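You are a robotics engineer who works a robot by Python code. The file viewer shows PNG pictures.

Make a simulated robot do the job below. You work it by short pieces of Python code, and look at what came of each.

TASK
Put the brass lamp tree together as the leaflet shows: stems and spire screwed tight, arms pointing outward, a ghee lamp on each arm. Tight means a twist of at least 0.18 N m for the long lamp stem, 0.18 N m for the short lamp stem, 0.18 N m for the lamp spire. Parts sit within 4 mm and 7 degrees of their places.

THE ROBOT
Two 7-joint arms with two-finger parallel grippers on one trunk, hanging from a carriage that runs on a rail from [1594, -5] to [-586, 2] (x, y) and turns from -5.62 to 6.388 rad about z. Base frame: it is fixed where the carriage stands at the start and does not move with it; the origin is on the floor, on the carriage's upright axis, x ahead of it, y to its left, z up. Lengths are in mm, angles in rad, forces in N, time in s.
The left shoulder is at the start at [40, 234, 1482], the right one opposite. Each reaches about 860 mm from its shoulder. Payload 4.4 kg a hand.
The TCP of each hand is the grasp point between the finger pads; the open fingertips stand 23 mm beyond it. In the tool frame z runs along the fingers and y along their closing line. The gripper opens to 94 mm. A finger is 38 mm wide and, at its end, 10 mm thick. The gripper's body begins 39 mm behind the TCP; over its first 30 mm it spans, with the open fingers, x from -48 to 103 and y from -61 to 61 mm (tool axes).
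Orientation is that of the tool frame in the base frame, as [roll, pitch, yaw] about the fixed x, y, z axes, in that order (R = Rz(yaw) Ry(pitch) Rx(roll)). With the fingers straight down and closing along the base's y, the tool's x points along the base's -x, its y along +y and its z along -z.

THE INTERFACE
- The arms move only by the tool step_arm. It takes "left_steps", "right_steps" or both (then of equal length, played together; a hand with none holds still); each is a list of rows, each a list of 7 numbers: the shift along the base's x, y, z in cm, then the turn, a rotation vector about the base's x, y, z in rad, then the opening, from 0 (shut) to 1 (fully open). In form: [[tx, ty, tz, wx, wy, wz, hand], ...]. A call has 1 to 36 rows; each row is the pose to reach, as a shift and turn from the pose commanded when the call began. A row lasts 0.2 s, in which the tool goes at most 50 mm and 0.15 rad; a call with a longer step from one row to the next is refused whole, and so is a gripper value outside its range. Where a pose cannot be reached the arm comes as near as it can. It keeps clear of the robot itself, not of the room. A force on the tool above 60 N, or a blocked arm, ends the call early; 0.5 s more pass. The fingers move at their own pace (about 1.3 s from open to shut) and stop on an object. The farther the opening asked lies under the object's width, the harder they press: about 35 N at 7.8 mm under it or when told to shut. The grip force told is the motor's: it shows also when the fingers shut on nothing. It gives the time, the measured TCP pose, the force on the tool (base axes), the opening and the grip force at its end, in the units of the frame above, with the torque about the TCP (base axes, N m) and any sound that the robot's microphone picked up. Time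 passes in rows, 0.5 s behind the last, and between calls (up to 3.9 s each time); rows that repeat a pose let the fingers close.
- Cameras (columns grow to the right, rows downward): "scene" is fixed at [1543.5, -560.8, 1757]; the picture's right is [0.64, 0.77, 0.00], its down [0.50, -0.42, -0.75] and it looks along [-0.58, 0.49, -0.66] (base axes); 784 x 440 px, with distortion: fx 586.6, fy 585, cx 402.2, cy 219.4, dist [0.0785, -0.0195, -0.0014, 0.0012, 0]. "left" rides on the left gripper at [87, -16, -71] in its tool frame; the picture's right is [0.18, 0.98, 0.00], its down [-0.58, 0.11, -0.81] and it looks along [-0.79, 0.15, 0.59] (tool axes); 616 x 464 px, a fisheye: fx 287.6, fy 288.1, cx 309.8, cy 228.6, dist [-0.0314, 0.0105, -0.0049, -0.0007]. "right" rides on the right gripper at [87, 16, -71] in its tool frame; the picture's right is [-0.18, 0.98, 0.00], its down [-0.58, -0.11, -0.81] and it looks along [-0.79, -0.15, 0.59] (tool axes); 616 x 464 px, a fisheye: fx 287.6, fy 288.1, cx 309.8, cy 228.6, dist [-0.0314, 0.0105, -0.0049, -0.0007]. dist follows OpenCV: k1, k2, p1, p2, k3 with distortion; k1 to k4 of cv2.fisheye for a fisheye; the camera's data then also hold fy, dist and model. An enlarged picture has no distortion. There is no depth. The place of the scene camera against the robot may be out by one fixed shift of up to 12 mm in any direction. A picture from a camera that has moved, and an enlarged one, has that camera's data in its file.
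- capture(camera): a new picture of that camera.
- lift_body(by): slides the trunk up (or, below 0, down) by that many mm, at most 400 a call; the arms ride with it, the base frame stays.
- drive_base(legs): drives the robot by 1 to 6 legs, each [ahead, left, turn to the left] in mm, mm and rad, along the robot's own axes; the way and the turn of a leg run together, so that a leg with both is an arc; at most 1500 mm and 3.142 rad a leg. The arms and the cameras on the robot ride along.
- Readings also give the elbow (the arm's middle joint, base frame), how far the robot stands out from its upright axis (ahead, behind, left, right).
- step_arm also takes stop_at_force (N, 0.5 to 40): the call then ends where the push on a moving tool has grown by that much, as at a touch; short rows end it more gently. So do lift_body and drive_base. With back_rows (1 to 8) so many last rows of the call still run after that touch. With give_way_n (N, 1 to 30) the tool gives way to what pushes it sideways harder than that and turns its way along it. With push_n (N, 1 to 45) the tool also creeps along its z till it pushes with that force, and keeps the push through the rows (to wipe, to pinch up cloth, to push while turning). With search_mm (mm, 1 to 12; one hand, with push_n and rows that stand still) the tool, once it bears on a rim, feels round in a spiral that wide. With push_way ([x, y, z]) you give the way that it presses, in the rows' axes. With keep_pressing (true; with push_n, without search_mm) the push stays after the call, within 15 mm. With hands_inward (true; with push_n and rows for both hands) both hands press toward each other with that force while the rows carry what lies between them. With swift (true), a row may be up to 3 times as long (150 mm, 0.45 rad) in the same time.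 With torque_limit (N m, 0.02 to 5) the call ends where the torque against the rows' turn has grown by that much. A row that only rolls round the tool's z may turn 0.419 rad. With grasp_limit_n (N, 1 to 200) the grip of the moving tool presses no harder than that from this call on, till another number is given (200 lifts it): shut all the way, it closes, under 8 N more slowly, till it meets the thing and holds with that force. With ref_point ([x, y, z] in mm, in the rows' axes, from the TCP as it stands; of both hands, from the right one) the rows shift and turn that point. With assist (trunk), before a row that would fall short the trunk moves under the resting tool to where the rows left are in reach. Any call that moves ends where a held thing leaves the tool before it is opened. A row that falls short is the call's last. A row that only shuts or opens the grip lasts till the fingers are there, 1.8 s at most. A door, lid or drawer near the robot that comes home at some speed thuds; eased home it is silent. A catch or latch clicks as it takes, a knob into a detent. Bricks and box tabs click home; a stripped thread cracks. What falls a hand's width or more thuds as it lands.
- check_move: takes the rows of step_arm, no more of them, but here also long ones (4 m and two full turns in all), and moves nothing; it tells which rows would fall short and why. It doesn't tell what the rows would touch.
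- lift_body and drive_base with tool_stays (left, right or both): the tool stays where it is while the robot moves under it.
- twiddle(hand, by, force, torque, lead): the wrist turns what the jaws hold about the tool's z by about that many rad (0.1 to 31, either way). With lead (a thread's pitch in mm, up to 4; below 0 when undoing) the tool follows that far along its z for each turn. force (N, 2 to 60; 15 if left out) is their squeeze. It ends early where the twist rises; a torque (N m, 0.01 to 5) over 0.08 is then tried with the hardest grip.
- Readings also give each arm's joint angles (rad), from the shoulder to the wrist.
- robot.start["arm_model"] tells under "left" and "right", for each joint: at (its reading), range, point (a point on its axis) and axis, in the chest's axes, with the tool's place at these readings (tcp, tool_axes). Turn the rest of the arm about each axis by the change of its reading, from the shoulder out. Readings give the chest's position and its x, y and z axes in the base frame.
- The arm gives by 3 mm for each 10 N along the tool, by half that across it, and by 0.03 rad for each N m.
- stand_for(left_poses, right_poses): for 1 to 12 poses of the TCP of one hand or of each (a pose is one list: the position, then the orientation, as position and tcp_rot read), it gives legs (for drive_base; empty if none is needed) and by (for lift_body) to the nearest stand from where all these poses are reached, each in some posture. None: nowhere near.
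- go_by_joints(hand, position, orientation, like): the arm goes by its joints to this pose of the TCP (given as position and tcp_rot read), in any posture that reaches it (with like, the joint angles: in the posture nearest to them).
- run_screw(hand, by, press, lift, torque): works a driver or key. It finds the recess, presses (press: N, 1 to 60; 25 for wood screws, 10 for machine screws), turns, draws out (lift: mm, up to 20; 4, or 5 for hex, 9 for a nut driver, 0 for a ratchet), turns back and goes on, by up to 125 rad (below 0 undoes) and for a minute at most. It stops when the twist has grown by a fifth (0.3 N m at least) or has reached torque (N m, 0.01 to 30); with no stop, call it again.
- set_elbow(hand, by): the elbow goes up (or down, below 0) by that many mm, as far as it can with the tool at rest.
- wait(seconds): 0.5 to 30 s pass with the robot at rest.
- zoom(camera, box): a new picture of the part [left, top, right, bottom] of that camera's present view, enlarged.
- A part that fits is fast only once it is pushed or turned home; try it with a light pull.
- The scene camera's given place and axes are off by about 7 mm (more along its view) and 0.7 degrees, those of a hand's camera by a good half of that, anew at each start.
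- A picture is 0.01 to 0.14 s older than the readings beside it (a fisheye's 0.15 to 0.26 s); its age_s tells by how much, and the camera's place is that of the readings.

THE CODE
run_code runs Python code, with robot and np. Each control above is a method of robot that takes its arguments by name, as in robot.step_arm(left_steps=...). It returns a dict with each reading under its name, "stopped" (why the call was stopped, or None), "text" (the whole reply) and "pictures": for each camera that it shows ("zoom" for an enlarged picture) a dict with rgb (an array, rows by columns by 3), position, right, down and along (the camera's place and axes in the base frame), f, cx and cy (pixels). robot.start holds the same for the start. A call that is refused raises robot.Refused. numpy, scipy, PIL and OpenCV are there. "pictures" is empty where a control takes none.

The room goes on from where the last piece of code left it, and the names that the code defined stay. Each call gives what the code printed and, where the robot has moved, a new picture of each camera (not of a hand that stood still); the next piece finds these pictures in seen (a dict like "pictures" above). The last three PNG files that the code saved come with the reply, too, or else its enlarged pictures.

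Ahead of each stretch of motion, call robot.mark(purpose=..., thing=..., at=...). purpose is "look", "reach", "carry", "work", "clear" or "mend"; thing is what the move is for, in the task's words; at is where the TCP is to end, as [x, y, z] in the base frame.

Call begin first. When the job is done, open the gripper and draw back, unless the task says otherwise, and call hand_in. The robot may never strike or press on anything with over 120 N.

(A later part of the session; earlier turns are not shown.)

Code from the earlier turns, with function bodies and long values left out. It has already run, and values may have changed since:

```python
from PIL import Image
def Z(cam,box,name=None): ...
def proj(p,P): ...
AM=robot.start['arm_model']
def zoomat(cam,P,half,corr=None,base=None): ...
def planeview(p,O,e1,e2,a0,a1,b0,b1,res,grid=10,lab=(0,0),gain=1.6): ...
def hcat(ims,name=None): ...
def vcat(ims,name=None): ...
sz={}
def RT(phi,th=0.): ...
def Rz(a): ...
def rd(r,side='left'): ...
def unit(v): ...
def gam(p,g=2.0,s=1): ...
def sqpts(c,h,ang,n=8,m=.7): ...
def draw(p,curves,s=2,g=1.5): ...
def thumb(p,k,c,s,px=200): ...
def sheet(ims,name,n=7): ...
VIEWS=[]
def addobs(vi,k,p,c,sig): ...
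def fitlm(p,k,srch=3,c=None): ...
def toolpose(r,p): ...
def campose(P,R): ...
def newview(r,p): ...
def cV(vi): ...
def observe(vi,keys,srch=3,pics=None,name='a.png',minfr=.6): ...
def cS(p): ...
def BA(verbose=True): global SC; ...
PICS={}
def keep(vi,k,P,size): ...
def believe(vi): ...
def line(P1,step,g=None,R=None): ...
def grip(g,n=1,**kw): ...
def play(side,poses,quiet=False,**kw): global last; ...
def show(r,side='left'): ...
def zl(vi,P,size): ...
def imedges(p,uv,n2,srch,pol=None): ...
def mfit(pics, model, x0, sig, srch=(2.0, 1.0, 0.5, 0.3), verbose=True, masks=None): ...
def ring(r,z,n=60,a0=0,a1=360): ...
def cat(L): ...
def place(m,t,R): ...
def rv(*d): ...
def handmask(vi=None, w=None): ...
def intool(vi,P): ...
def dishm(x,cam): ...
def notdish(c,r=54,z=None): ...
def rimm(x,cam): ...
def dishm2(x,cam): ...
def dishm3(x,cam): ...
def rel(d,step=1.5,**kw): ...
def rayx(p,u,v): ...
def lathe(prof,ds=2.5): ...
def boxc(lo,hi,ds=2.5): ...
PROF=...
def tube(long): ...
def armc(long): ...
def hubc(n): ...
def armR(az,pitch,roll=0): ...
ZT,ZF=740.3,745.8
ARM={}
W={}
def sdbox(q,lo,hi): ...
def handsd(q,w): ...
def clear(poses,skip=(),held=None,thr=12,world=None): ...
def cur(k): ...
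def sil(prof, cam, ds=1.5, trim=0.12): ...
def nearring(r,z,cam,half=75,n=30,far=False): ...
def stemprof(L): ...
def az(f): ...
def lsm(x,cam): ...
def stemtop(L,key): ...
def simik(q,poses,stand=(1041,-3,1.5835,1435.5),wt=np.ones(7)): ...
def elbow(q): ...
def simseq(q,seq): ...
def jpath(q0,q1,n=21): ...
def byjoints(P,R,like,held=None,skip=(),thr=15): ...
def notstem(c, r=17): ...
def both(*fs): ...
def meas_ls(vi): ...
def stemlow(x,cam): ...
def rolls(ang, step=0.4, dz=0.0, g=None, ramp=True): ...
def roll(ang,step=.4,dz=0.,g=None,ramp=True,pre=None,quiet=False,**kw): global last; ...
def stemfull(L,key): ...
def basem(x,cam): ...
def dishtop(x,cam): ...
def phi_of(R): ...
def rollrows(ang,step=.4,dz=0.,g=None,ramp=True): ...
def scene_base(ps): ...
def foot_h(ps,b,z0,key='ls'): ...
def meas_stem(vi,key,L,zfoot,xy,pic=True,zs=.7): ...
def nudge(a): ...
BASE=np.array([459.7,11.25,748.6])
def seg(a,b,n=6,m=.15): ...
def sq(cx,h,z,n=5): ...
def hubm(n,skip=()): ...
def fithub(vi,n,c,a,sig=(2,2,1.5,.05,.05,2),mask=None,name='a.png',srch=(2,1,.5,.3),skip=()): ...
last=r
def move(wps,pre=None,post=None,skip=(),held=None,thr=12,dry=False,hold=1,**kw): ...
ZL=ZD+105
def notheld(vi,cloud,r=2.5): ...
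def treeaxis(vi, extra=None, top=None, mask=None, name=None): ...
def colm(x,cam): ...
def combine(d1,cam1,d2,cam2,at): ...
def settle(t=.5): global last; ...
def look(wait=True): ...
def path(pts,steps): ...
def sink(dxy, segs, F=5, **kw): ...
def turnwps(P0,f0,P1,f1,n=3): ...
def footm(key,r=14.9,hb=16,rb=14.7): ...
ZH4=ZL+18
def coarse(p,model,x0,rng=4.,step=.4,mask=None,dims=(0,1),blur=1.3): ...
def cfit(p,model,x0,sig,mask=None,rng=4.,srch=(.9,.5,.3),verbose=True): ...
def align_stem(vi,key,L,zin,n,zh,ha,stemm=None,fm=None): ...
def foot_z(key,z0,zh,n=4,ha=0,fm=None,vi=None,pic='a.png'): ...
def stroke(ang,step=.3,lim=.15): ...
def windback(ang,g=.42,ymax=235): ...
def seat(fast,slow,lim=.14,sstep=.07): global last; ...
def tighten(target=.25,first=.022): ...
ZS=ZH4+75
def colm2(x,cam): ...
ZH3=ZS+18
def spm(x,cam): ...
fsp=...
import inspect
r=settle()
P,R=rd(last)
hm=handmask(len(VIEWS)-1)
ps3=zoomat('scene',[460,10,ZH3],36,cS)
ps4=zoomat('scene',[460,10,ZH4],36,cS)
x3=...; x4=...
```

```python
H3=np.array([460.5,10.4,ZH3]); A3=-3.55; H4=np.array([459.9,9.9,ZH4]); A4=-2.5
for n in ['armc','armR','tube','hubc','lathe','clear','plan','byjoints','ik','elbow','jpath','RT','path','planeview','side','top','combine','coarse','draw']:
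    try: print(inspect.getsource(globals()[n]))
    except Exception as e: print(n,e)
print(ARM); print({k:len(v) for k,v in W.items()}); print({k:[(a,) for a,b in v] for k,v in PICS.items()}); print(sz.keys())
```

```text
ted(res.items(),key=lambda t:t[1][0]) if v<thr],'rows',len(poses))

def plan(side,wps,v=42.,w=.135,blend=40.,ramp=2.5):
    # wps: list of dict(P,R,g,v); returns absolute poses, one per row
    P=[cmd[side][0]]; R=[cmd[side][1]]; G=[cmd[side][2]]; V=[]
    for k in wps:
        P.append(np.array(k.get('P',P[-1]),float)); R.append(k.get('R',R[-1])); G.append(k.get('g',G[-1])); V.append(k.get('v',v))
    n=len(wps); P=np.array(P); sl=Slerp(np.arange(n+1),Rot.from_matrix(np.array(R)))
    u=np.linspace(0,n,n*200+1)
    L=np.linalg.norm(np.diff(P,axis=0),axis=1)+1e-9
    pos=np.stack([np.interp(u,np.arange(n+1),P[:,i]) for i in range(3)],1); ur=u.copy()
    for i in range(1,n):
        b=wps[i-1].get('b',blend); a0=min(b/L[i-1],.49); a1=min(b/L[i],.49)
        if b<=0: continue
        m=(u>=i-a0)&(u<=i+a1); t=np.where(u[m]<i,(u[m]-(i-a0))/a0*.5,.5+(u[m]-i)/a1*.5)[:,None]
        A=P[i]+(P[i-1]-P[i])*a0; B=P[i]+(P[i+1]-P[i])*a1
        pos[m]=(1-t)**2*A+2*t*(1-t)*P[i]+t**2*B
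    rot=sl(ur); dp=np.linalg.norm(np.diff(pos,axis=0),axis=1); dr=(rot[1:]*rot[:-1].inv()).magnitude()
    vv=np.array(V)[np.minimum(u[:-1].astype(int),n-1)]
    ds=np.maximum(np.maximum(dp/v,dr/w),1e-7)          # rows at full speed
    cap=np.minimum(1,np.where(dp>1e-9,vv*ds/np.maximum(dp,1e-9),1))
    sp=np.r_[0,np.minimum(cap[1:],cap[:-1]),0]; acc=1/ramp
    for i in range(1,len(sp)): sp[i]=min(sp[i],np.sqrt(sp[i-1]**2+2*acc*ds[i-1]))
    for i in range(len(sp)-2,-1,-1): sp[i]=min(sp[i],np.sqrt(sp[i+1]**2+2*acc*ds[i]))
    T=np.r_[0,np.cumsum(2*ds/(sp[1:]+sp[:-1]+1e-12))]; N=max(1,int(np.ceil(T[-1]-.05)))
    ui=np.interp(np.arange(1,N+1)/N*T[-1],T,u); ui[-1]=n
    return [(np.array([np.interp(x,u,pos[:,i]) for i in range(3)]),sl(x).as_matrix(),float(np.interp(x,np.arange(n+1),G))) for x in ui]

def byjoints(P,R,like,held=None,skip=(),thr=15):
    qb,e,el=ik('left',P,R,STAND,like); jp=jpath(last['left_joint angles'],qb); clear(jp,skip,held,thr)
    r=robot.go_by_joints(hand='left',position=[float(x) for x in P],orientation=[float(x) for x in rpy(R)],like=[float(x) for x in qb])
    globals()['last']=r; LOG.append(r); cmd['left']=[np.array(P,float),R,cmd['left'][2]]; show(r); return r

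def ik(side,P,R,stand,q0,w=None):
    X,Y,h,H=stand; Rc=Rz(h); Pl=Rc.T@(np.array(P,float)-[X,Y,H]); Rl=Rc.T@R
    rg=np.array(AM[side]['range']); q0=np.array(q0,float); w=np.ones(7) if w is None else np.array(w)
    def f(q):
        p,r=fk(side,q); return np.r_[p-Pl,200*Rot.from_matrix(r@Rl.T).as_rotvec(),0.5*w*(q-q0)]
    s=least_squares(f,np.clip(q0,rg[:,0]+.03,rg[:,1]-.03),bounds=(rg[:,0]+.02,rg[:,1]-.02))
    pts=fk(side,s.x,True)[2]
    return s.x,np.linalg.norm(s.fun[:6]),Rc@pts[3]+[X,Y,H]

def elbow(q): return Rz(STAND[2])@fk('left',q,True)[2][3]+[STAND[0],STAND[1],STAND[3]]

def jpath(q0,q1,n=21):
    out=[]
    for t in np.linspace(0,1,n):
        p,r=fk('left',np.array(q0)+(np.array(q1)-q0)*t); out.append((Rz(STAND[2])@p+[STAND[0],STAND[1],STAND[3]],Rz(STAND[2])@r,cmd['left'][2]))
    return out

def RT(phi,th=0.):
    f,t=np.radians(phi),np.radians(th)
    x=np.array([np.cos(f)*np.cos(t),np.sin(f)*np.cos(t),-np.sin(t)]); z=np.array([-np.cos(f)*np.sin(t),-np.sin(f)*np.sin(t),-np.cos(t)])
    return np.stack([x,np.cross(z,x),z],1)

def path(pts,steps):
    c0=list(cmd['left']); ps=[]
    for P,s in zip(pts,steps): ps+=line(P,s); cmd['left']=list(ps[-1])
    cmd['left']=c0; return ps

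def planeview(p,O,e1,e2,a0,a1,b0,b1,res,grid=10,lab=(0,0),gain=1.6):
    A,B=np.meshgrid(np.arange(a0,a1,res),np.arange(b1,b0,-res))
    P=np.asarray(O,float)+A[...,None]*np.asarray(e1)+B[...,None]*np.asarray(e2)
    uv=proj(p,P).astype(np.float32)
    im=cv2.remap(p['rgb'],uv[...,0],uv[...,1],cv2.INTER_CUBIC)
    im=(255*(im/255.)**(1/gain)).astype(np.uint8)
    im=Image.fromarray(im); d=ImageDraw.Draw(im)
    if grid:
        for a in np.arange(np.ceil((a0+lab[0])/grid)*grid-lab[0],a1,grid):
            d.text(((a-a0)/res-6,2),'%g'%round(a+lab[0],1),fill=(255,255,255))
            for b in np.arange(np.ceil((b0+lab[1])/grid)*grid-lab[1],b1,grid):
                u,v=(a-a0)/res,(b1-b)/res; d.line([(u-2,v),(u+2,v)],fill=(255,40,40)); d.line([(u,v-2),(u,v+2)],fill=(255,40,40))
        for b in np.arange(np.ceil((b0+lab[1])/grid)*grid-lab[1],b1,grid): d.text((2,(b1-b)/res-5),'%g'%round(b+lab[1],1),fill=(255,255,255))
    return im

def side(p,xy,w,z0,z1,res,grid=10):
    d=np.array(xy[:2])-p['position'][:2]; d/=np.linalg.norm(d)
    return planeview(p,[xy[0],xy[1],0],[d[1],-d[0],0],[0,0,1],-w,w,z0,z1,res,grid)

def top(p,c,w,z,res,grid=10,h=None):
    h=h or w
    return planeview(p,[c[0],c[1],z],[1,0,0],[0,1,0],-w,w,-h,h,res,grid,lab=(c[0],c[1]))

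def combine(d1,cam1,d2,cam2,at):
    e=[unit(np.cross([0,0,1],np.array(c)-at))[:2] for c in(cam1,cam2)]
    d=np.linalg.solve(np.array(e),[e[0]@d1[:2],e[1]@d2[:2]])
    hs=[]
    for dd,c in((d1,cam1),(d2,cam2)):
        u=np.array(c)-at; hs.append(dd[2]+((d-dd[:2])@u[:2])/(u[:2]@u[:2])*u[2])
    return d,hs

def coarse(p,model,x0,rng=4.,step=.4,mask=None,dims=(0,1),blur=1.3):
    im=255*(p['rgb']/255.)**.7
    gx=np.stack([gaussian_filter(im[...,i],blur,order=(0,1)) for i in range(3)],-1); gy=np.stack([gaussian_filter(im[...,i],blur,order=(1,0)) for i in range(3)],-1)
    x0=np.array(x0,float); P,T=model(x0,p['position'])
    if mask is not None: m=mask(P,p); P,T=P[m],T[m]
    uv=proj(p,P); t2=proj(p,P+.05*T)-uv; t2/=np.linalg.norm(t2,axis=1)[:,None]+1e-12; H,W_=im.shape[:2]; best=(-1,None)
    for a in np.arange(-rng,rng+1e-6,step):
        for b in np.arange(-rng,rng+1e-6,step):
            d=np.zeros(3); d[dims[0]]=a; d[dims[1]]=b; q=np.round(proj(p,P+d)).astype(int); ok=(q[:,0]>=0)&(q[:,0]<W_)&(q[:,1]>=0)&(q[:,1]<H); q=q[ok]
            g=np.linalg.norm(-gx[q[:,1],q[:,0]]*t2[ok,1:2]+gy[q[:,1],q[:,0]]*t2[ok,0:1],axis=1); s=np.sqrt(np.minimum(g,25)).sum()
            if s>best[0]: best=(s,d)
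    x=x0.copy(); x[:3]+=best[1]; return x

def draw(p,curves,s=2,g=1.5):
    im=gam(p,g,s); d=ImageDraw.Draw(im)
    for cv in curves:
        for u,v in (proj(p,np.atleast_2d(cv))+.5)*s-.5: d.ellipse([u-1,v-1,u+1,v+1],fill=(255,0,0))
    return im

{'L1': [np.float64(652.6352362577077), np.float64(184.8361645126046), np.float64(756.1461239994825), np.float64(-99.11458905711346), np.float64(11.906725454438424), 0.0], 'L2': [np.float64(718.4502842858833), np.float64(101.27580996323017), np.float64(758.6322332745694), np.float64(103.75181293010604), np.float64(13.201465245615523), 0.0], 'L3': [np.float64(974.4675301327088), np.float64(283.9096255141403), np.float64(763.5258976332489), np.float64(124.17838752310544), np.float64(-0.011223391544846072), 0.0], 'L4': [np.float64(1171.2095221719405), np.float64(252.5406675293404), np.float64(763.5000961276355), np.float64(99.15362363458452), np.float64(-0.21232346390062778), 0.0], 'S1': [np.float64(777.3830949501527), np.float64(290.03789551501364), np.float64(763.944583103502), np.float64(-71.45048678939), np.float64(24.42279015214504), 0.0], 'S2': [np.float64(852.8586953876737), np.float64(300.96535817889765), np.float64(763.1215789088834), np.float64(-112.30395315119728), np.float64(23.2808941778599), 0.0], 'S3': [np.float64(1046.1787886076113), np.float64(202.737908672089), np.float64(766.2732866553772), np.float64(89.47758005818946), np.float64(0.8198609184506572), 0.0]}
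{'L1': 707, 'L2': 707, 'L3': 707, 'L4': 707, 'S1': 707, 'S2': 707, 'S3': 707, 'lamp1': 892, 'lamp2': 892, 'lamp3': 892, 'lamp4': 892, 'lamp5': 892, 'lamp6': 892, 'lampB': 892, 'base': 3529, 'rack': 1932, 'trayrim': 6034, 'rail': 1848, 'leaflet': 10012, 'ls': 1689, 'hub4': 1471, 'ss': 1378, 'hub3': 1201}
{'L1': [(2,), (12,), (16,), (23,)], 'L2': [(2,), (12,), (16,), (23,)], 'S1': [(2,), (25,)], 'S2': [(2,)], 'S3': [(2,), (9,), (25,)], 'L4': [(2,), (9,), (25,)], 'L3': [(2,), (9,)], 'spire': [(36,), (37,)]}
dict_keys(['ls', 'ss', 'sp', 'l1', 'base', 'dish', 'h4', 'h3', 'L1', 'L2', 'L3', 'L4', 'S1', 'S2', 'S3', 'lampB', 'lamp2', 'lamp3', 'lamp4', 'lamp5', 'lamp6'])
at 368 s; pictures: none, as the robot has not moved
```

```python
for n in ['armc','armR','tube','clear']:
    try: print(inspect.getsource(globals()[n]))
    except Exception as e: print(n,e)
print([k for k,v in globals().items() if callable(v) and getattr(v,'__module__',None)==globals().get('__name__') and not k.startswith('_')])
ims=[]
for k in ['L1','L2','L3','L4']:
    ims.append(gam(PICS[k][-1][1] if k not in('L1','L2') else PICS[k][2][1],1.5,1).resize((500,500)))
hcat(ims).save('a.png')
hcat([gam(sz[k],1.5,1).resize((700,int(700*sz[k]['rgb'].shape[0]/sz[k]['rgb'].shape[1]))) for k in ['L1','L2']]).save('b.png')
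```

```text
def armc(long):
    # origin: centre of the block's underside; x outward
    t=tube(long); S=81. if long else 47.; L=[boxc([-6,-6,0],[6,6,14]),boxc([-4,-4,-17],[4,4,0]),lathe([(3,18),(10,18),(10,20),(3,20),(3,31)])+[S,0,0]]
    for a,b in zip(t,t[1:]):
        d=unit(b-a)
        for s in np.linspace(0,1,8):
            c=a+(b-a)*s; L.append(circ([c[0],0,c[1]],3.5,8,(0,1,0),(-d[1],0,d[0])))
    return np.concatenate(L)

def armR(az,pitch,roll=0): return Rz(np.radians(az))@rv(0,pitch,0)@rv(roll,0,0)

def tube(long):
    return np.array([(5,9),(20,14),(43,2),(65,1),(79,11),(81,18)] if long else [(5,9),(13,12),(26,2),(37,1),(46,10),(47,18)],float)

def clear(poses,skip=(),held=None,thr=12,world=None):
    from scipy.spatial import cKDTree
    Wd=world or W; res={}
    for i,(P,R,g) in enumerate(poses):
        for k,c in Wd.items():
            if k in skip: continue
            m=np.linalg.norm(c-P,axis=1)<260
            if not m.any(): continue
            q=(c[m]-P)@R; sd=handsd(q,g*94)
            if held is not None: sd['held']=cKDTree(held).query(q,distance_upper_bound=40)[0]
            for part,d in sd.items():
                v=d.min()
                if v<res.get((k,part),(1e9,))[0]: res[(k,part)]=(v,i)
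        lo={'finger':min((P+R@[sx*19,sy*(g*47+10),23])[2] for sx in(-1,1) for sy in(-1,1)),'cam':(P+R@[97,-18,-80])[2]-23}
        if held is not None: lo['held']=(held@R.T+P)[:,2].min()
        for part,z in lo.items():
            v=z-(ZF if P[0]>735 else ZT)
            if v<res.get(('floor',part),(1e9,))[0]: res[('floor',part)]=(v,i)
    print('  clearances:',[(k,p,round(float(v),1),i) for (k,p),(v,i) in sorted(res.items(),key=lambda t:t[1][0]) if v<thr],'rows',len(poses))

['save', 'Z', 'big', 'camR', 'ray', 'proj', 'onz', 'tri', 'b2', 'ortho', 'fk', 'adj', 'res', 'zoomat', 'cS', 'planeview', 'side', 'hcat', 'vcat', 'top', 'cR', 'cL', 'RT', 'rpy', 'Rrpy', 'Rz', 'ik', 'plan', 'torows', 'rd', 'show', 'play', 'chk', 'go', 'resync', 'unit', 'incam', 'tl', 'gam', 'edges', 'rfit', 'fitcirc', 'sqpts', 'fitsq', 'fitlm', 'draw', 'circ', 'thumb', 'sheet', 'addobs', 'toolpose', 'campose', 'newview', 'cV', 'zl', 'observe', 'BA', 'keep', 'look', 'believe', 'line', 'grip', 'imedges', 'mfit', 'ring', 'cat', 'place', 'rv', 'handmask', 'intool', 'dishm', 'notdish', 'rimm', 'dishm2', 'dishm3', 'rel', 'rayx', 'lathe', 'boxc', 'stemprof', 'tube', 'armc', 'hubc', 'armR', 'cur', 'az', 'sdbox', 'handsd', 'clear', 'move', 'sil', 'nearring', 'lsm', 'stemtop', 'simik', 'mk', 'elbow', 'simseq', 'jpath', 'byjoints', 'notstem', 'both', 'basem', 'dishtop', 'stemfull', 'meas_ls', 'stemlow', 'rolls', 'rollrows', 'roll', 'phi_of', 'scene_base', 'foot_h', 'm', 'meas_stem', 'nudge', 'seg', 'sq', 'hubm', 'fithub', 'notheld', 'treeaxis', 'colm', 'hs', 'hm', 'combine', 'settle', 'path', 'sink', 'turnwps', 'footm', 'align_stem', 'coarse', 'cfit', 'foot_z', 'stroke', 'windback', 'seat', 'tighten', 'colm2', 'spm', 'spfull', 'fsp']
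at 368 s; pictures: a.png, b.png
```

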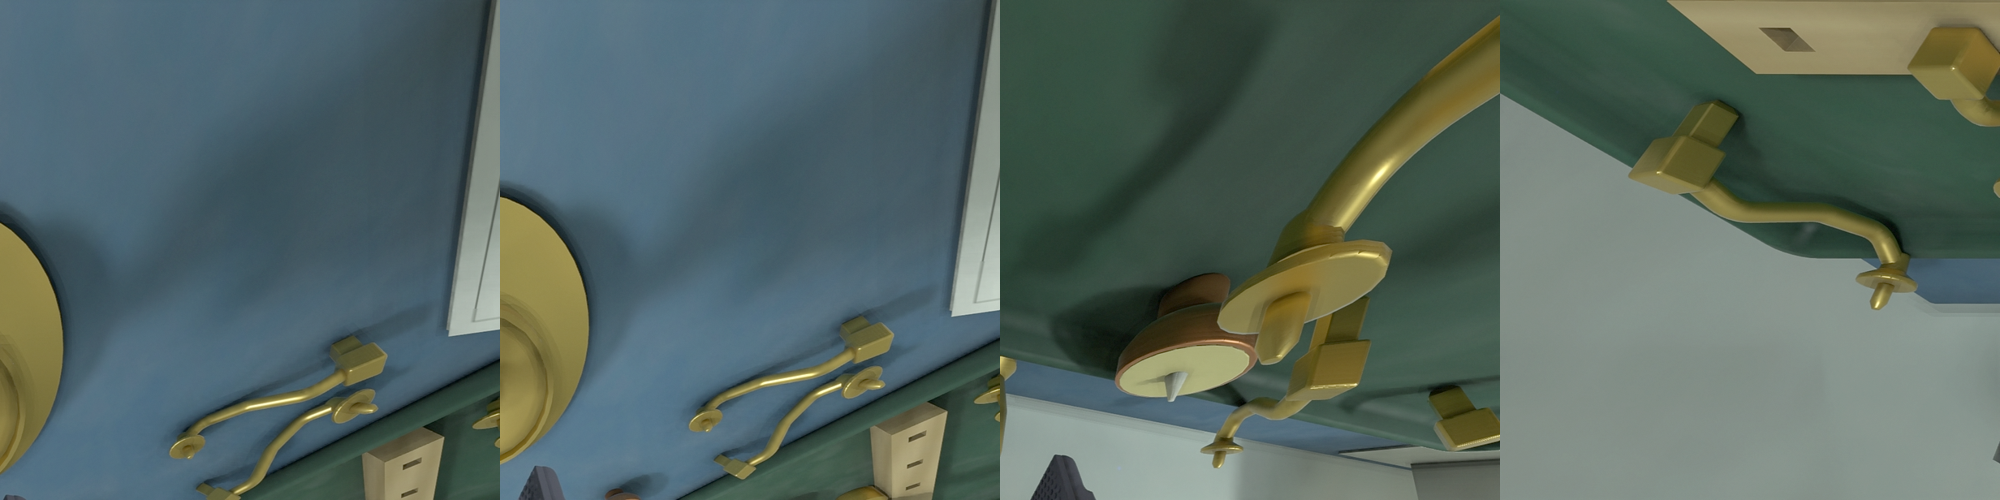

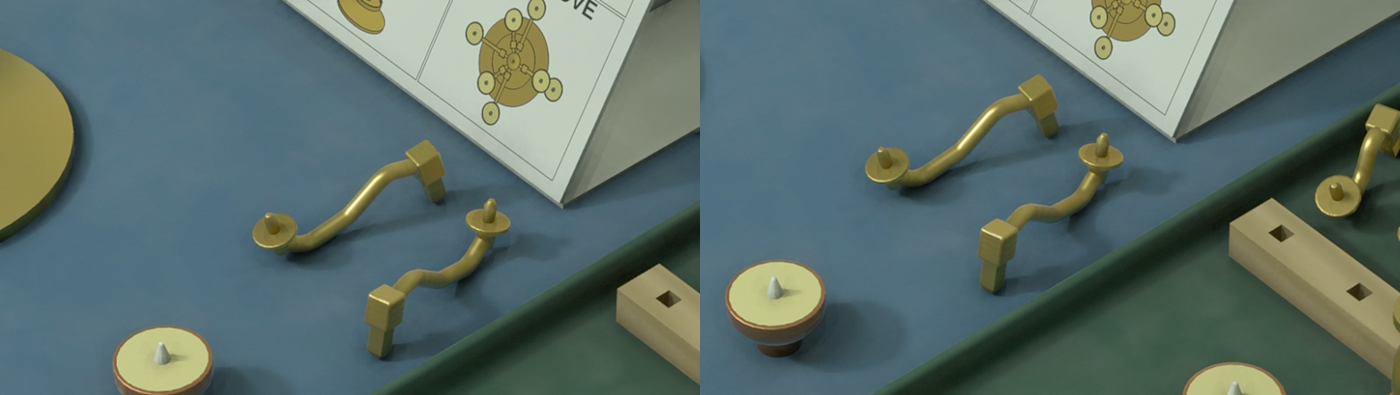

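```python
W['spire']=lathe(PROF['spire'])+H3
W['hub3']=hubc(3)@Rz(np.radians(A3)).T+[H3[0],H3[1],ZS]; W['hub4']=hubc(4)@Rz(np.radians(A4)).T+[H4[0],H4[1],ZL]
V=VIEWS[42]; p=PICS['spire'][0][1]
b=cV(42)(V['base'])
planeview(b,V['P']+V['R']@[0,19.5,0],V['R'][:,0],-V['R'][:,2],-30,30,-32,45,.1,10).save('a.png')
def armpose(a,long=True):
    H,z=(H4,ZH4) if long else (H3,ZH3)
    return np.array([H[0]+31*np.cos(np.radians(a)),H[1]+31*np.sin(np.radians(a)),z]),Rz(np.radians(a))
def gpose(Pa,Ra,s,z,th,flip=False):
    return Pa+Ra@[s,0,z], Ra@(RT(180,-th) if flip else RT(0,th))
tree=np.concatenate([W[k] for k in('ls','hub4','ss','hub3','spire')])
def mind(P,R,w,c):
    sd=handsd((c-P)@R,w); return {k:round(float(v.min()),1) for k,v in sd.items()}
for a in (A4,A4+90,A4+180,A4+270):
    Pa,Ra=armpose(a); print('az',a)
    for th in (-10,-5,0,5,10,14,18,22):
        out=[]
        for s,z in ((40,22),(46,22),(50,20),(46,14),(50,10)):
            best=1e9;bp=None
            for lift in (0,8,16,22):
                P,R=gpose(Pa+[0,0,lift],Ra,s,z,th); d=mind(P,R,16,tree); k=min(d,key=d.get)
                if d[k]<best: best,bp=d[k],k
            P,R=gpose(np.zeros(3),np.eye(3),s,z,th); cup=mind(P,R,7,lathe([(10,18),(10,20),(3,31)])+[81,0,0])['finger']
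            q=(lathe([(10,18),(10,20)])+[81,0,0]-P)@R
            out.append('%5.1f %s cup%4.1f'%(best,bp[:3],q[:,0].min()-19))
        print('  th',th,' | '.join(out))
```

```text
az -2.5
  th -10 -19.8 wri cup10.9 | -14.5 wri cup 5.0 | -11.7 wri cup 1.4 | -17.5 wri cup 6.4 | -14.6 wri cup 3.1
  th -5 -10.2 box cup11.6 | -10.4 box cup 5.6 | -11.0 box cup 1.8 | -10.4 box cup 6.3 | -11.0 box cup 2.7
  th 0 -10.1 box cup12.1 |  -9.9 box cup 6.1 |  -5.9 box cup 2.1 |  -9.9 box cup 6.1 |  -5.9 box cup 2.1
  th 5 -10.7 box cup12.1 |  -5.3 box cup 6.2 |  -1.6 box cup 2.0 |  -5.3 box cup 5.5 |  -1.6 box cup 1.1
  th 10  -6.3 box cup12.0 |  -0.9 box cup 6.0 |   2.7 box cup 1.8 |  -1.0 box cup 4.7 |   2.7 box cup 0.0
  th 14  -2.9 box cup11.6 |   2.4 box cup 5.8 |   6.4 box cup 1.5 |   2.4 box cup 3.9 |   6.4 box cup-1.0
  th 18   0.4 box cup11.2 |   6.4 box cup 5.5 |  10.4 box cup 1.0 |   6.4 box cup 3.0 |  10.4 box cup-2.0
  th 22   4.5 box cup10.6 |  10.5 box cup 5.0 |  14.5 box cup 0.5 |  10.5 box cup 2.0 |  14.4 box cup-3.2
az 87.5
  th -10 -19.7 wri cup10.9 | -14.4 wri cup 5.0 | -11.5 wri cup 1.4 | -17.3 wri cup 6.4 | -14.5 wri cup 3.1
  th -5 -10.0 box cup11.6 |  -7.2 box cup 5.6 |  -5.9 box cup 1.8 |  -7.3 box cup 6.3 |  -5.9 box cup 2.7
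  th 0  -7.2 box cup12.1 |  -5.8 box cup 6.1 |  -4.4 box cup 2.1 |  -5.8 box cup 6.1 |  -4.4 box cup 2.1
  th 5  -5.8 box cup12.1 |  -4.0 box cup 6.2 |  -0.3 box cup 2.0 |  -4.0 box cup 5.5 |  -0.2 box cup 1.1
  th 10  -4.4 box cup12.0 |   0.1 box cup 6.0 |   4.1 box cup 1.8 |   0.1 box cup 4.7 |   4.2 box cup 0.0
  th 14  -1.4 box cup11.6 |   3.9 box cup 5.8 |   7.9 box cup 1.5 |   3.9 box cup 3.9 |   7.9 box cup-1.0
  th 18   1.8 box cup11.2 |   7.8 box cup 5.5 |  11.8 box cup 1.0 |   7.8 box cup 3.0 |  11.8 box cup-2.0
  th 22   6.0 box cup10.6 |  11.9 box cup 5.0 |  15.9 box cup 0.5 |  11.9 box cup 2.0 |  15.9 box cup-3.2
az 177.5
  th -10 -18.5 wri cup10.9 | -13.1 wri cup 5.0 | -10.3 wri cup 1.4 | -16.0 wri cup 6.4 | -13.4 wri cup 3.1
  th -5  -5.1 wri cup11.6 |   0.4 wri cup 5.6 |   3.5 wri cup 1.8 |  -2.1 wri cup 6.3 |  -0.6 wri cup 2.7
  th 0   4.5 box cup12.1 |   9.6 box cup 6.1 |  13.1 box cup 2.1 |   9.6 box cup 6.1 |  11.4 wri cup 2.1
  th 5   8.1 box cup12.1 |  13.2 box cup 6.2 |  16.6 box cup 2.0 |  13.2 box cup 5.5 |  16.6 box cup 1.1
  th 10  10.5 fin cup12.0 |  16.3 fin cup 6.0 |  20.1 fin cup 1.8 |  16.1 fin cup 4.7 |  20.1 fin cup 0.0
  th 14   9.8 fin cup11.6 |  15.4 fin cup 5.8 |  19.0 fin cup 1.5 |  14.9 fin cup 3.9 |  18.8 fin cup-1.0
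  th 18   9.7 fin cup11.2 |  14.9 fin cup 5.5 |  18.1 fin cup 1.0 |  13.7 fin cup 3.0 |  17.7 fin cup-2.0
  th 22  10.2 fin cup10.6 |  14.8 fin cup 5.0 |  17.6 fin cup 0.5 |  12.6 fin cup 2.0 |  16.6 fin cup-3.2
az 267.5
  th -10 -18.7 wri cup10.9 | -13.4 wri cup 5.0 | -10.5 wri cup 1.4 | -16.3 wri cup 6.4 | -13.4 wri cup 3.1
  th -5  -9.0 box cup11.6 |  -6.0 box cup 5.6 |  -4.5 box cup 1.8 |  -6.0 box cup 6.3 |  -4.5 box cup 2.7
  th 0  -6.0 box cup12.1 |  -4.4 box cup 6.1 |  -2.9 box cup 2.1 |  -4.4 box cup 6.1 |  -2.9 box cup 2.1
  th 5  -4.5 box cup12.1 |  -2.5 box cup 6.2 |   1.2 box cup 2.0 |  -2.6 box cup 5.5 |   1.2 box cup 1.1
  th 10  -3.0 box cup12.0 |   1.6 box cup 6.0 |   5.7 box cup 1.8 |   1.6 box cup 4.7 |   5.7 box cup 0.0
  th 14  -0.4 box cup11.6 |   5.4 box cup 5.8 |   9.4 box cup 1.5 |   5.4 box cup 3.9 |   9.4 box cup-1.0
  th 18   3.3 box cup11.2 |   9.3 box cup 5.5 |  13.3 box cup 1.0 |   9.3 box cup 3.0 |  13.4 box cup-2.0
  th 22   7.5 box cup10.6 |  13.5 box cup 5.0 |  17.4 box cup 0.5 |  12.6 fin cup 2.0 |  16.6 fin cup-3.2
at 368 s; pictures: a.png
```

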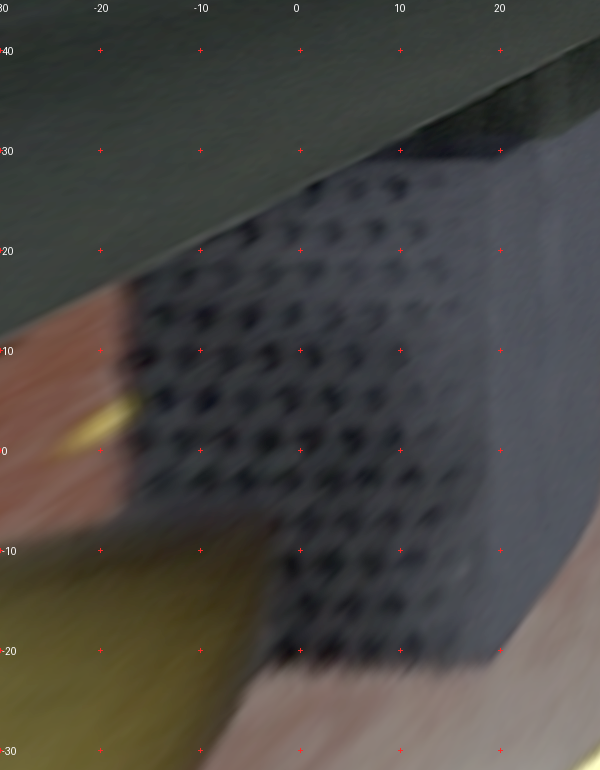

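```python
def apose(k):
    a=ARM[k]; return np.array(a[:3],float),armR(a[3],np.radians(a[4]),np.radians(a[5]))
def allclear(P,R,w,skip=(),thr=15,floor=ZT):
    out=[]
    for k,c in W.items():
        if k in skip: continue
        m=np.linalg.norm(c-P,axis=1)<260
        if m.any():
            for part,d in handsd((c[m]-P)@R,w).items():
                if d.min()<thr: out.append((k,part,round(float(d.min()),1)))
    f=min((P+R@[sx*19,sy*(w/2+10),23])[2] for sx in(-1,1) for sy in(-1,1))-floor; c=(P+R@[97,-18,-80])[2]-23-floor
    return 'tip %.1f cam %.1f wall %.0f'%(f,c,445-(P+R@[97,-18,-80])[1]-23),sorted(out,key=lambda t:t[2])
def depth(s,z,th,long=True):
    P,R=gpose(np.zeros(3),np.eye(3),s,z,th); t=tube(long); q=(np.c_[t[:,0],0*t[:,0],t[:,1]]-P)@R
    return [round(float(23-np.interp(x,q[:,0],q[:,2])),1) for x in(-19,-10,0,10,19)]
for k,opts,fl in [('L1',[(47,24,16),(45,23.5,18),(43,23,20),(40,22.6,23)],ZT),('L2',[(30,20,-13),(30,20,-8),(46,20,-5),(49,22,-5),(49,22,-3)],ZT),('L3',[(30,16,-5),(30,16,-10),(30,16,-15),(30,16,-20)],ZF),('L4',[(42,16,0),(44,16,0),(46,16,-2),(44,16,3),(30,16,-5)],ZF)]:
    Pa,Ra=apose(k)
    for s,z,th in opts:
        P,R=gpose(Pa,Ra,s,z,th); print(k,(s,z,th),P.round(0),depth(s,z,th),allclear(P,R,22,skip=(k,),floor=fl))
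s=robot.capture(camera='scene')['pictures']['scene']
pz=Z('scene',[170,0,400,160]); gam(pz,1.6,1).save('a.png')
```

```text
L1 (47, 24, 16) [645. 138. 780.] [5.1, 3.2, 1.2, 2.6, 4.7] ('tip 12.3 cam 66.4 wall 401', [])
L1 (45, 23.5, 18) [645. 140. 779.] [5.9, 4.4, 2.7, 3.4, 5.9] ('tip 11.4 cam 61.9 wall 400', [])
L1 (43, 23, 20) [646. 142. 779.] [6.3, 5.5, 4.2, 4.1, 7.0] ('tip 10.5 cam 57.3 wall 400', [])
L1 (40, 22.6, 23) [646. 145. 779.] [3.8, 6.9, 6.1, 5.3, 8.3] ('tip 9.7 cam 50.6 wall 399', [])
L2 (30, 20, -13) [711. 130. 779.] [18.7, 18.5, 9.9, 2.2, -0.4] ('tip 11.6 cam 114.7 wall 221', [])
L2 (30, 20, -8) [711. 130. 779.] [16.9, 17.9, 10.8, 3.6, 1.8] ('tip 12.9 cam 107.6 wall 213', [])
L2 (46, 20, -5) [707. 146. 778.] [14.5, 8.8, 4.7, 3.4, 3.4] ('tip 13.6 cam 102.9 wall 193', [])
L2 (49, 22, -5) [707. 149. 780.] [10.8, 5.1, 2.6, 1.2, 3.6] ('tip 15.6 cam 104.9 wall 190', [])
L2 (49, 22, -3) [707. 149. 780.] [10.4, 5.1, 2.7, 1.7, 3.8] ('tip 16.2 cam 101.7 wall 187', [])
L3 (30, 16, -5) [958. 309. 780.] [19.8, 21.8, 15.4, 9.0, 6.9] ('tip 9.2 cam 98.9 wall 49', [('trayrim', 'finger', -4.5), ('rail', 'wrist', 5.0), ('lampB', 'finger', 14.0)])
L3 (30, 16, -10) [958. 309. 780.] [21.5, 22.6, 14.9, 7.2, 5.0] ('tip 7.8 cam 106.4 wall 56', [('trayrim', 'finger', -3.6), ('lampB', 'finger', 14.0)])
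L3 (30, 16, -15) [958. 309. 780.] [23.1, 23.5, 14.3, 5.8, 2.9] ('tip 6.6 cam 113.1 wall 63', [('trayrim', 'finger', -2.9), ('lampB', 'finger', 13.8)])
L3 (30, 16, -20) [958. 309. 780.] [24.8, 24.5, 13.5, 4.3, 0.6] ('tip 5.6 cam 119.1 wall 71', [('trayrim', 'finger', -2.3), ('lampB', 'finger', 13.5)])
L4 (42, 16, 0) [1165.  294.  780.] [19.4, 14.7, 9.5, 8.6, 8.2] ('tip 10.7 cam 90.7 wall 35', [('rail', 'wrist', 8.1), ('trayrim', 'finger', 12.0)])
L4 (44, 16, 0) [1164.  296.  780.] [18.4, 13.7, 9.0, 8.5, 8.1] ('tip 10.7 cam 90.7 wall 33', [('rail', 'wrist', 6.1), ('trayrim', 'finger', 10.0)])
L4 (46, 16, -2) [1164.  298.  780.] [17.9, 12.8, 8.8, 8.0, 7.7] ('tip 10.1 cam 94.0 wall 34', [('trayrim', 'finger', 7.2), ('rail', 'wrist', 9.7)])
L4 (44, 16, 3) [1164.  296.  780.] [17.5, 13.4, 9.0, 9.0, 9.1] ('tip 9.7 cam 85.5 wall 29', [('rail', 'wrist', -2.1), ('trayrim', 'finger', 10.9)])
L4 (30, 16, -5) [1166.  282.  780.] [19.8, 21.8, 15.4, 9.0, 6.9] ('tip 9.1 cam 98.9 wall 54', [])
at 368 s; pictures: a.png
```

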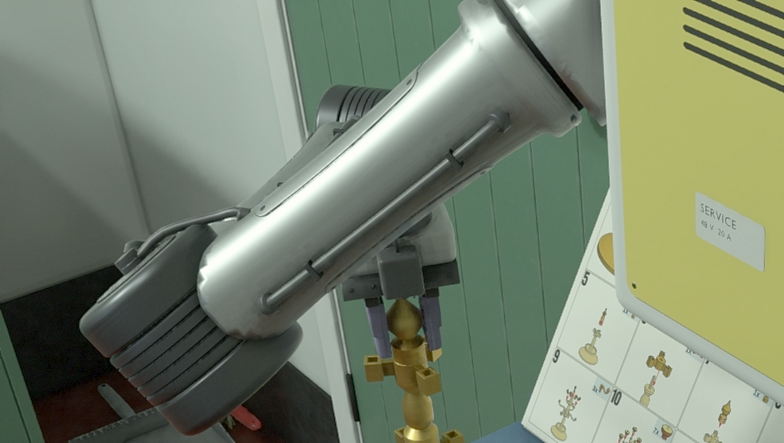

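```python
def apose(k):
    a=ARM[k]; return np.array(a[:3],float),armR(a[3],a[4],a[5])
for k,opts,fl in [('L1',[(47,24,16),(45,23.5,18),(43,23,20),(40,22.6,23)],ZT),('L2',[(30,20,-13),(30,20,-8),(46,22,-5),(49,22,-5),(49,22,-3)],ZT),('L3',[(27,20,-10),(27,22,-10),(27,20,-15),(27,20,-20)],ZF)]:
    Pa,Ra=apose(k)
    for s,z,th in opts:
        P,R=gpose(Pa,Ra,s,z,th); print(k,(s,z,th),P.round(0),depth(s,z,th),allclear(P,R,22,skip=(k,),floor=fl))
c=W['trayrim']; m=(abs(c[:,0]-960)<3)&(c[:,1]>250); print(np.unique(c[m][:,1:].round(0),axis=0))
print(AM['left'])
```

```text
L1 (47, 24, 16) [645. 135. 770.] [5.1, 3.2, 1.2, 2.6, 4.7] ('tip 0.4 cam 31.9 wall 412', [('lamp1', 'cam', 8.7)])
L1 (45, 23.5, 18) [645. 137. 770.] [5.9, 4.4, 2.7, 3.4, 5.9] ('tip 0.1 cam 27.5 wall 411', [('lamp1', 'cam', 5.3)])
L1 (43, 23, 20) [645. 139. 770.] [6.3, 5.5, 4.2, 4.1, 7.0] ('tip -0.1 cam 23.1 wall 409', [('lamp1', 'cam', 2.2)])
L1 (40, 22.6, 23) [646. 142. 770.] [3.8, 6.9, 6.1, 5.3, 8.3] ('tip -0.0 cam 16.8 wall 407', [('lamp1', 'cam', -1.4)])
L2 (30, 20, -13) [710. 134. 771.] [18.7, 18.5, 9.9, 2.2, -0.4] ('tip 7.9 cam 87.6 wall 198', [])
L2 (30, 20, -8) [710. 134. 771.] [16.9, 17.9, 10.8, 3.6, 1.8] ('tip 6.3 cam 78.8 wall 191', [])
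L2 (46, 22, -5) [707. 150. 770.] [12.4, 6.7, 2.7, 1.4, 1.5] ('tip 3.8 cam 71.6 wall 172', [('leaflet', 'cam', 2.2)])
L2 (49, 22, -5) [706. 152. 769.] [10.8, 5.1, 2.6, 1.2, 3.6] ('tip 3.1 cam 70.9 wall 169', [('leaflet', 'cam', -0.7)])
L2 (49, 22, -3) [706. 152. 769.] [10.4, 5.1, 2.7, 1.7, 3.8] ('tip 2.6 cam 67.1 wall 167', [('leaflet', 'cam', -4.4)])
L3 (27, 20, -10) [959. 306. 784.] [16.7, 18.0, 12.2, 4.5, 1.1] ('tip 11.8 cam 110.4 wall 58', [('trayrim', 'finger', 0.5), ('lampB', 'finger', 12.4)])
L3 (27, 22, -10) [959. 306. 786.] [14.7, 16.1, 10.0, 2.3, -1.0] ('tip 13.8 cam 112.4 wall 58', [('trayrim', 'finger', 2.5), ('lampB', 'finger', 12.8)])
L3 (27, 20, -15) [959. 306. 784.] [18.4, 18.9, 11.4, 2.2, -1.1] ('tip 10.6 cam 117.1 wall 66', [('trayrim', 'finger', 1.2), ('lampB', 'finger', 12.5), ('rail', 'cam', 14.7)])
L3 (27, 20, -20) [959. 306. 784.] [20.0, 19.8, 10.3, 0.1, -3.6] ('tip 9.6 cam 123.1 wall 73', [('trayrim', 'finger', 1.7), ('lampB', 'finger', 12.4), ('rail', 'cam', 13.7)])
[[328. 740.]
 [328. 745.]
 [328. 749.]
 [328. 753.]
 [328. 758.]
 [328. 762.]
 [332. 740.]
 [332. 762.]
 [337. 740.]
 [337. 745.]
 [337. 749.]
 [337. 753.]
 [337. 758.]
 [337. 762.]]
{'at': [0.16965, 0.33807, -0.10542, 1.89682, 0.38834, -2.00922, 0.22305], 'range': [[-1.15192, 2.96706], [-0.40143, 2.56563], [-2.56563, 2.56563], [0.03491, 2.51327], [-2.86234, 2.86234], [-2.00713, 2.00713], [-3.00197, 3.00197]], 'point': [[40.0, 161.4, 0.0], [40.0, 234.3, 0.0], [57.9, 271.6, -104.5], [130.5, 355.4, -344.0], [237.1, 343.4, -326.0], [432.5, 299.1, -232.1], [432.5, 299.1, -287.1]], 'axis': [[0.0, -1.0, 0.0], [0.9856, 0.0, 0.1689], [-0.1593, -0.3316, 0.9299], [-0.048, -0.9382, -0.3428], [-0.8831, 0.2002, -0.4244], [-0.2212, -0.9752, 0.0], [0.0001, 0.0, 1.0]], 'slides': [False, False, False,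 False, False, False, False], 'tcp': [432.5, 299.1, -394.1], 'tool_axes': [[-1.0, 0.0, 0.0001], [0.0, 1.0, 0.0], [-0.0001, 0.0, -1.0]]}
at 368 s; pictures: none, as the robot has not moved
```

```python
ims=[]
for k in ['L1','L2']:
    Pa,Ra=apose(k); p=zoomat('scene',Pa+Ra@[40,0,8],36,cS); sz[k+'b']=p
    ims.append(planeview(p,Pa,Ra[:,0],Ra[:,2],-15,100,-25,40,.12,10))
vcat(ims).save('a.png')
ims=[]
for k,i in [('L4',1),('L4',2),('S3',1),('S3',2)]:
    vi_,p=PICS[k][i]; Pa,Ra=apose(k); print(k,vi_,Ra.T@(p['position']-Pa))
    ims.append(gam(p,1.5,1).resize((616,616)) if p['rgb'].shape[0]==p['rgb'].shape[1] else gam(p,1.5,1))
hcat(ims).save('b.png')
```

```text
L4 9 [-38.23  66.16  69.23]
L4 25 [-122.97  273.9   133.34]
S3 9 [  0.93 -65.82  66.33]
S3 25 [-118.65  124.68  128.42]
at 368 s; pictures: a.png
```

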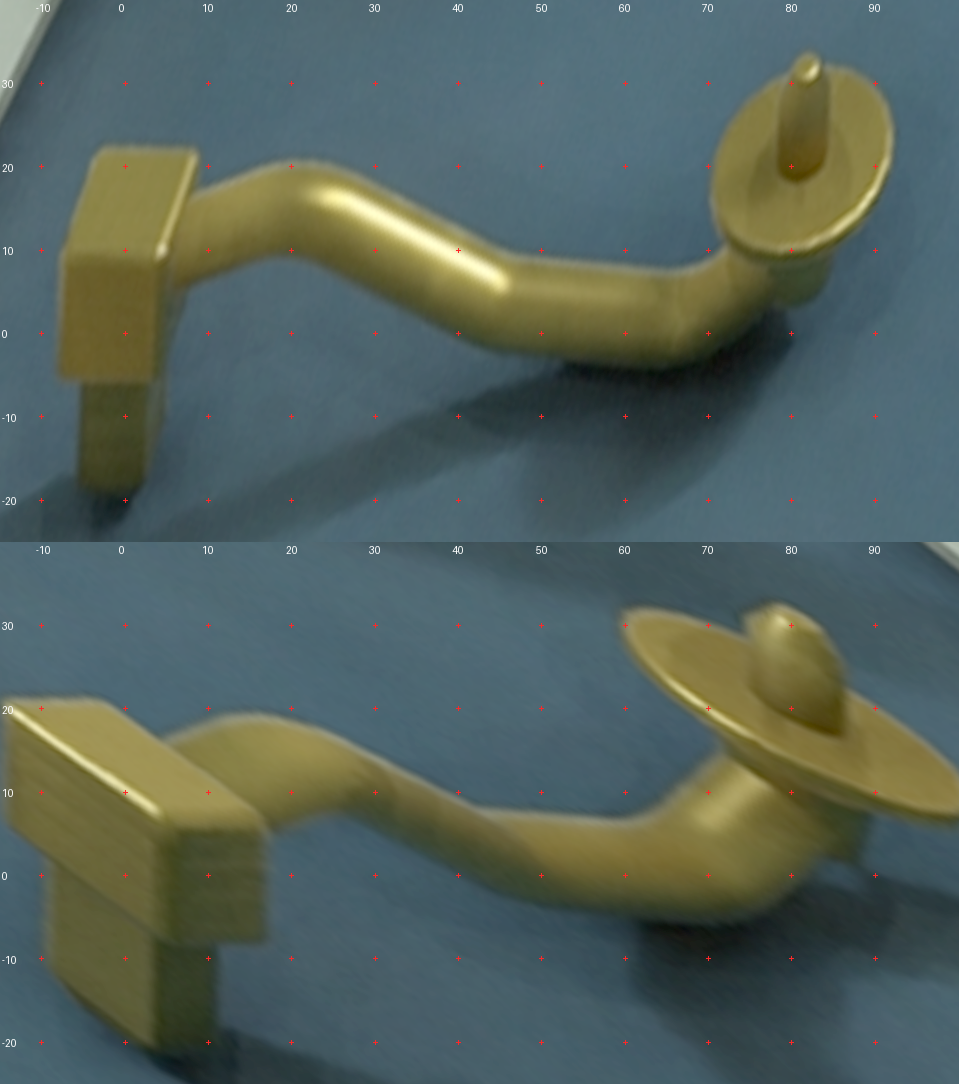

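```python
SH={True:dict(hb=6.,Hb=14.,hp=4.,Lp=17.,S=81.,Zc=20.,rc=10.,tc=2.,rt=3.5,rp=3.,Hp=12.,s0=5.,z0=9.,s1=20.,z1=15.,s2=44.,z2=3.,s3=65.,z3=1.5,s4=79.,z4=11.),
    False:dict(hb=6.,Hb=14.,hp=4.,Lp=17.,S=47.,Zc=20.,rc=10.,tc=2.,rt=3.5,rp=3.,Hp=12.,s0=5.,z0=9.,s1=13.,z1=13.,s2=26.,z2=3.,s3=37.,z3=1.5,s4=46.,z4=11.)}
def nodes(h): return np.array([[h['s%d'%i],0,h['z%d'%i]] for i in range(5)])
def armsdf(q,h):
    d=[sdbox(q,[-h['hb'],-h['hb'],0],[h['hb'],h['hb'],h['Hb']]),sdbox(q,[-h['hp'],-h['hp'],-h['Lp']],[h['hp'],h['hp'],0])]
    N=nodes(h)
    for a,b in zip(N,N[1:]):
        t=np.clip((q-a)@(b-a)/((b-a)@(b-a)),0,1); d.append(np.linalg.norm(q-a-t[:,None]*(b-a),axis=1)-h['rt'])
    r=np.hypot(q[:,0]-h['S'],q[:,1]); a=np.c_[r,0*r,q[:,2]]
    d+=[sdbox(a,[-50,-50,h['Zc']-h['tc']],[h['rc'],50,h['Zc']]),sdbox(a,[-50,-50,h['Zc']],[h['rp'],50,h['Zc']+h['Hp']-1]),sdbox(a,[-50,-50,8],[4.5,50,h['Zc']-1])]
    return np.min(d,0)
def boxedges(w,z0,z1,top=True,n=6):
    c=[(-w,-w),(w,-w),(w,w),(-w,w)]; L=[seg((*c[i],z0),(*c[i],z1),n+2) for i in range(4)]+[seg((*c[i],z0),(*c[(i+1)%4],z0),n) for i in range(4)]
    if top: L+=[seg((*c[i],z1),(*c[(i+1)%4],z1),n) for i in range(4)]
    return cat(L)
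def armedges(h,c,parts='bptcn'):
    L=[]
    if 'b' in parts: L.append(boxedges(h['hb']-.15,0.1,h['Hb']-.1))
    if 'p' in parts: L.append(boxedges(h['hp']-.05,-h['Lp'],0,False,4))
    if 't' in parts:
        N=nodes(h)
        for a,b in zip(N,N[1:]):
            u=unit(b-a); v=c-a; v=v-u*(v@u); dist=np.linalg.norm(v); v/=dist; n=np.cross(u,v); k=h['rt']/dist
            for sg in(1,-1):
                o=h['rt']*(sg*n*np.sqrt(1-k*k)+v*k); L.append(seg(a+o,b+o,8,.2))
    cc=c-[h['S'],0,0]; o=np.array([h['S'],0,0])
    if 'c' in parts:
        up=cc[2]>h['Zc']
        L.append(place(cat([nearring(h['rc'],h['Zc']-(0 if up else h['tc']),cc,85,24,far=True),nearring(h['rc'],h['Zc']-(h['tc'] if up else 0),cc,85,24)]),o,np.eye(3)))
    if 'n' in parts:
        a0=np.arctan2(cc[1],cc[0]); da=np.arccos(h['rp']/np.hypot(cc[0],cc[1]))
        for sg in(1,-1):
            e=h['rp']*np.array([np.cos(a0+sg*da),np.sin(a0+sg*da),0])+o; L.append(seg(e+[0,0,h['Zc']],e+[0,0,h['Zc']+7],7,.1))
        L.append(place(nearring(h['rp'],h['Zc'],cc,60,7),o,np.eye(3)))
    return cat(L)
def armm(long,free=(),parts='bptcn'):
    def m(x,cam):
        h=dict(SH[long]); h.update(zip(free,x[6:])); R=armR(*x[3:6]); return place(armedges(h,R.T@(cam-x[:3]),parts),x[:3],R)
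    return m
def armvis(long,x0,model,extra=None):
    # self-occlusion, fixed at the first guess
    cache={}
    def f(P,p):
        key=id(p)
        if key not in cache:
            R=armR(*x0[3:6]); q=(model(np.array(x0,float),p['position'])[0]-x0[:3])@R; c=R.T@(p['position']-x0[:3]); u=c-q; u/=np.linalg.norm(u,axis=1)[:,None]
            ok=armsdf(q,SH[long])>-.6
            for t in np.r_[np.arange(2,20,1.),np.arange(20,110,2.)]: ok&=armsdf(q+u*t,SH[long])>-.45
            cache[key]=ok
        return cache[key]&(extra(P,p) if extra else True)
    return f
def fitarm(pics,long,x0,sig=(1.5,1.5,1.5,2,2,3),free=(),fs=1.,extra=None,parts='bptcn',srch=(2,1,.6,.35),rng=0,verbose=True):
    m=armm(long,free,parts); x=np.r_[x0,[SH[long][k] for k in free]]; extra=extra or [None]*len(pics)
    if rng: x=coarse(pics[0],m,x,rng,mask=armvis(long,x,m,extra[0]))
    mk=[armvis(long,x,m,e) for e in extra]
    x=mfit(pics,m,x,np.r_[sig,[fs]*len(free)],srch=srch,masks=mk,verbose=verbose)
    ims=[]
    for p,k in zip(pics,mk):
        Pp=m(x,p['position'])[0]; ims.append(draw(p,[Pp[k(Pp,p)]],2))
    return x,ims
def crop(im,p,P,mm,s=2,out=700):
    u,v=proj(p,P)*s; h=mm*p['f']/((P-p['position'])@p['along'])*s
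    return im.crop((int(u-h),int(v-h),int(u+h),int(v+h))).resize((out,out),Image.LANCZOS)
free=('S','Zc','s1','z1','s2','z2','s3','z3','s4','z4','z0','rt','rc')
x1,i1=fitarm([sz['L1b']],True,ARM['L1'],sig=(1.5,1.5,.7,2,1,1),free=free,fs=.8,rng=3); print(dict(zip(free,x1[6:].round(1))))
x2,i2=fitarm([sz['L2b']],True,ARM['L2'],sig=(1.5,1.5,.7,2,1,1),free=free,fs=.8,rng=3); print(dict(zip(free,x2[6:].round(1))))
x4,i4=fitarm([PICS['L4'][1][1]],True,ARM['L4'],sig=(1.5,1.5,.7,2,1,3),free=free,fs=.8,rng=3); print(dict(zip(free,x4[6:].round(1))))
hcat([crop(i1[0],sz['L1b'],x1[:3]+armR(*x1[3:6])@[42,0,8],55),crop(i2[0],sz['L2b'],x2[:3]+armR(*x2[3:6])@[42,0,8],45),crop(i4[0],PICS['L4'][1][1],x4[:3]+armR(*x4[3:6])@[30,0,8],55)]).save('a.png')
```

```text
fit [651.39 185.6  756.15 -99.31  12.5    0.4   81.04  20.33  20.33  14.85  44.09   2.87  64.92   1.04  78.9   11.13   8.75   3.89  10.33] +- [0.61 0.49 0.61 0.52 0.44 0.77 0.3  0.56 0.53 0.36 0.69 0.46 0.69 0.53 0.75 0.7  0.42 0.07 0.12] n 206 inl 0.7
{'S': np.float64(81.0), 'Zc': np.float64(20.3), 's1': np.float64(20.3), 'z1': np.float64(14.9), 's2': np.float64(44.1), 'z2': np.float64(2.9), 's3': np.float64(64.9), 'z3': np.float64(1.0), 's4': np.float64(78.9), 'z4': np.float64(11.1), 'z0': np.float64(8.8), 'rt': np.float64(3.9), 'rc': np.float64(10.3)}
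fit [719.11 101.22 758.52 104.14  13.29  -0.04  80.62  20.37  20.1   15.45  44.19   3.05  64.99   1.05  79.13  10.81   9.24   3.92  10.22] +- [0.53 0.44 0.62 0.27 0.4  0.41 0.59 0.45 0.55 0.34 0.67 0.42 0.77 0.5  0.76 0.71 0.61 0.07 0.17] n 214 inl 0.76
{'S': np.float64(80.6), 'Zc': np.float64(20.4), 's1': np.float64(20.1), 'z1': np.float64(15.4), 's2': np.float64(44.2), 'z2': np.float64(3.1), 's3': np.float64(65.0), 'z3': np.float64(1.1), 's4': np.float64(79.1), 'z4': np.float64(10.8), 'z0': np.float64(9.2), 'rt': np.float64(3.9), 'rc': np.float64(10.2)}
fit [1169.02  249.7   763.54   99.72    1.42    4.72   80.99   20.13   21.8    15.67   43.31    3.1    64.92    0.62   79.04   10.94    7.71    3.68    7.63] +- [0.57 0.52 0.51 0.34 0.45 0.63 0.57 0.5  0.3  0.21 0.54 0.38 0.63 0.44 0.73 0.66 0.22 0.04 0.17] n 133 inl 0.66
{'S': np.float64(81.0), 'Zc': np.float64(20.1), 's1': np.float64(21.8), 'z1': np.float64(15.7), 's2': np.float64(43.3), 'z2': np.float64(3.1), 's3': np.float64(64.9), 'z3': np.float64(0.6), 's4': np.float64(79.0), 'z4': np.float64(10.9), 'z0': np.float64(7.7), 'rt': np.float64(3.7), 'rc': np.float64(7.6)}
at 368 s; pictures: none, as the robot has not moved
```

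View /tmp/a.png

```text
The path /tmp/a.png does not exist. Please provide a valid path.
```

```python
import os; print(os.getcwd())
im=hcat([crop(i1[0],sz['L1b'],x1[:3]+armR(*x1[3:6])@[42,0,8],55),crop(i2[0],sz['L2b'],x2[:3]+armR(*x2[3:6])@[42,0,8],45),crop(i4[0],PICS['L4'][1][1],x4[:3]+armR(*x4[3:6])@[30,0,8],55)]); print(im.size); im.save('c.png')
```

```text
/workdir/runs/start0
(2100, 700)
at 368 s; pictures: none, as the robot has not moved
```

```python
im.resize((1800,600),Image.LANCZOS).save('a.png')
```

```text
at 368 s; pictures: a.png
```

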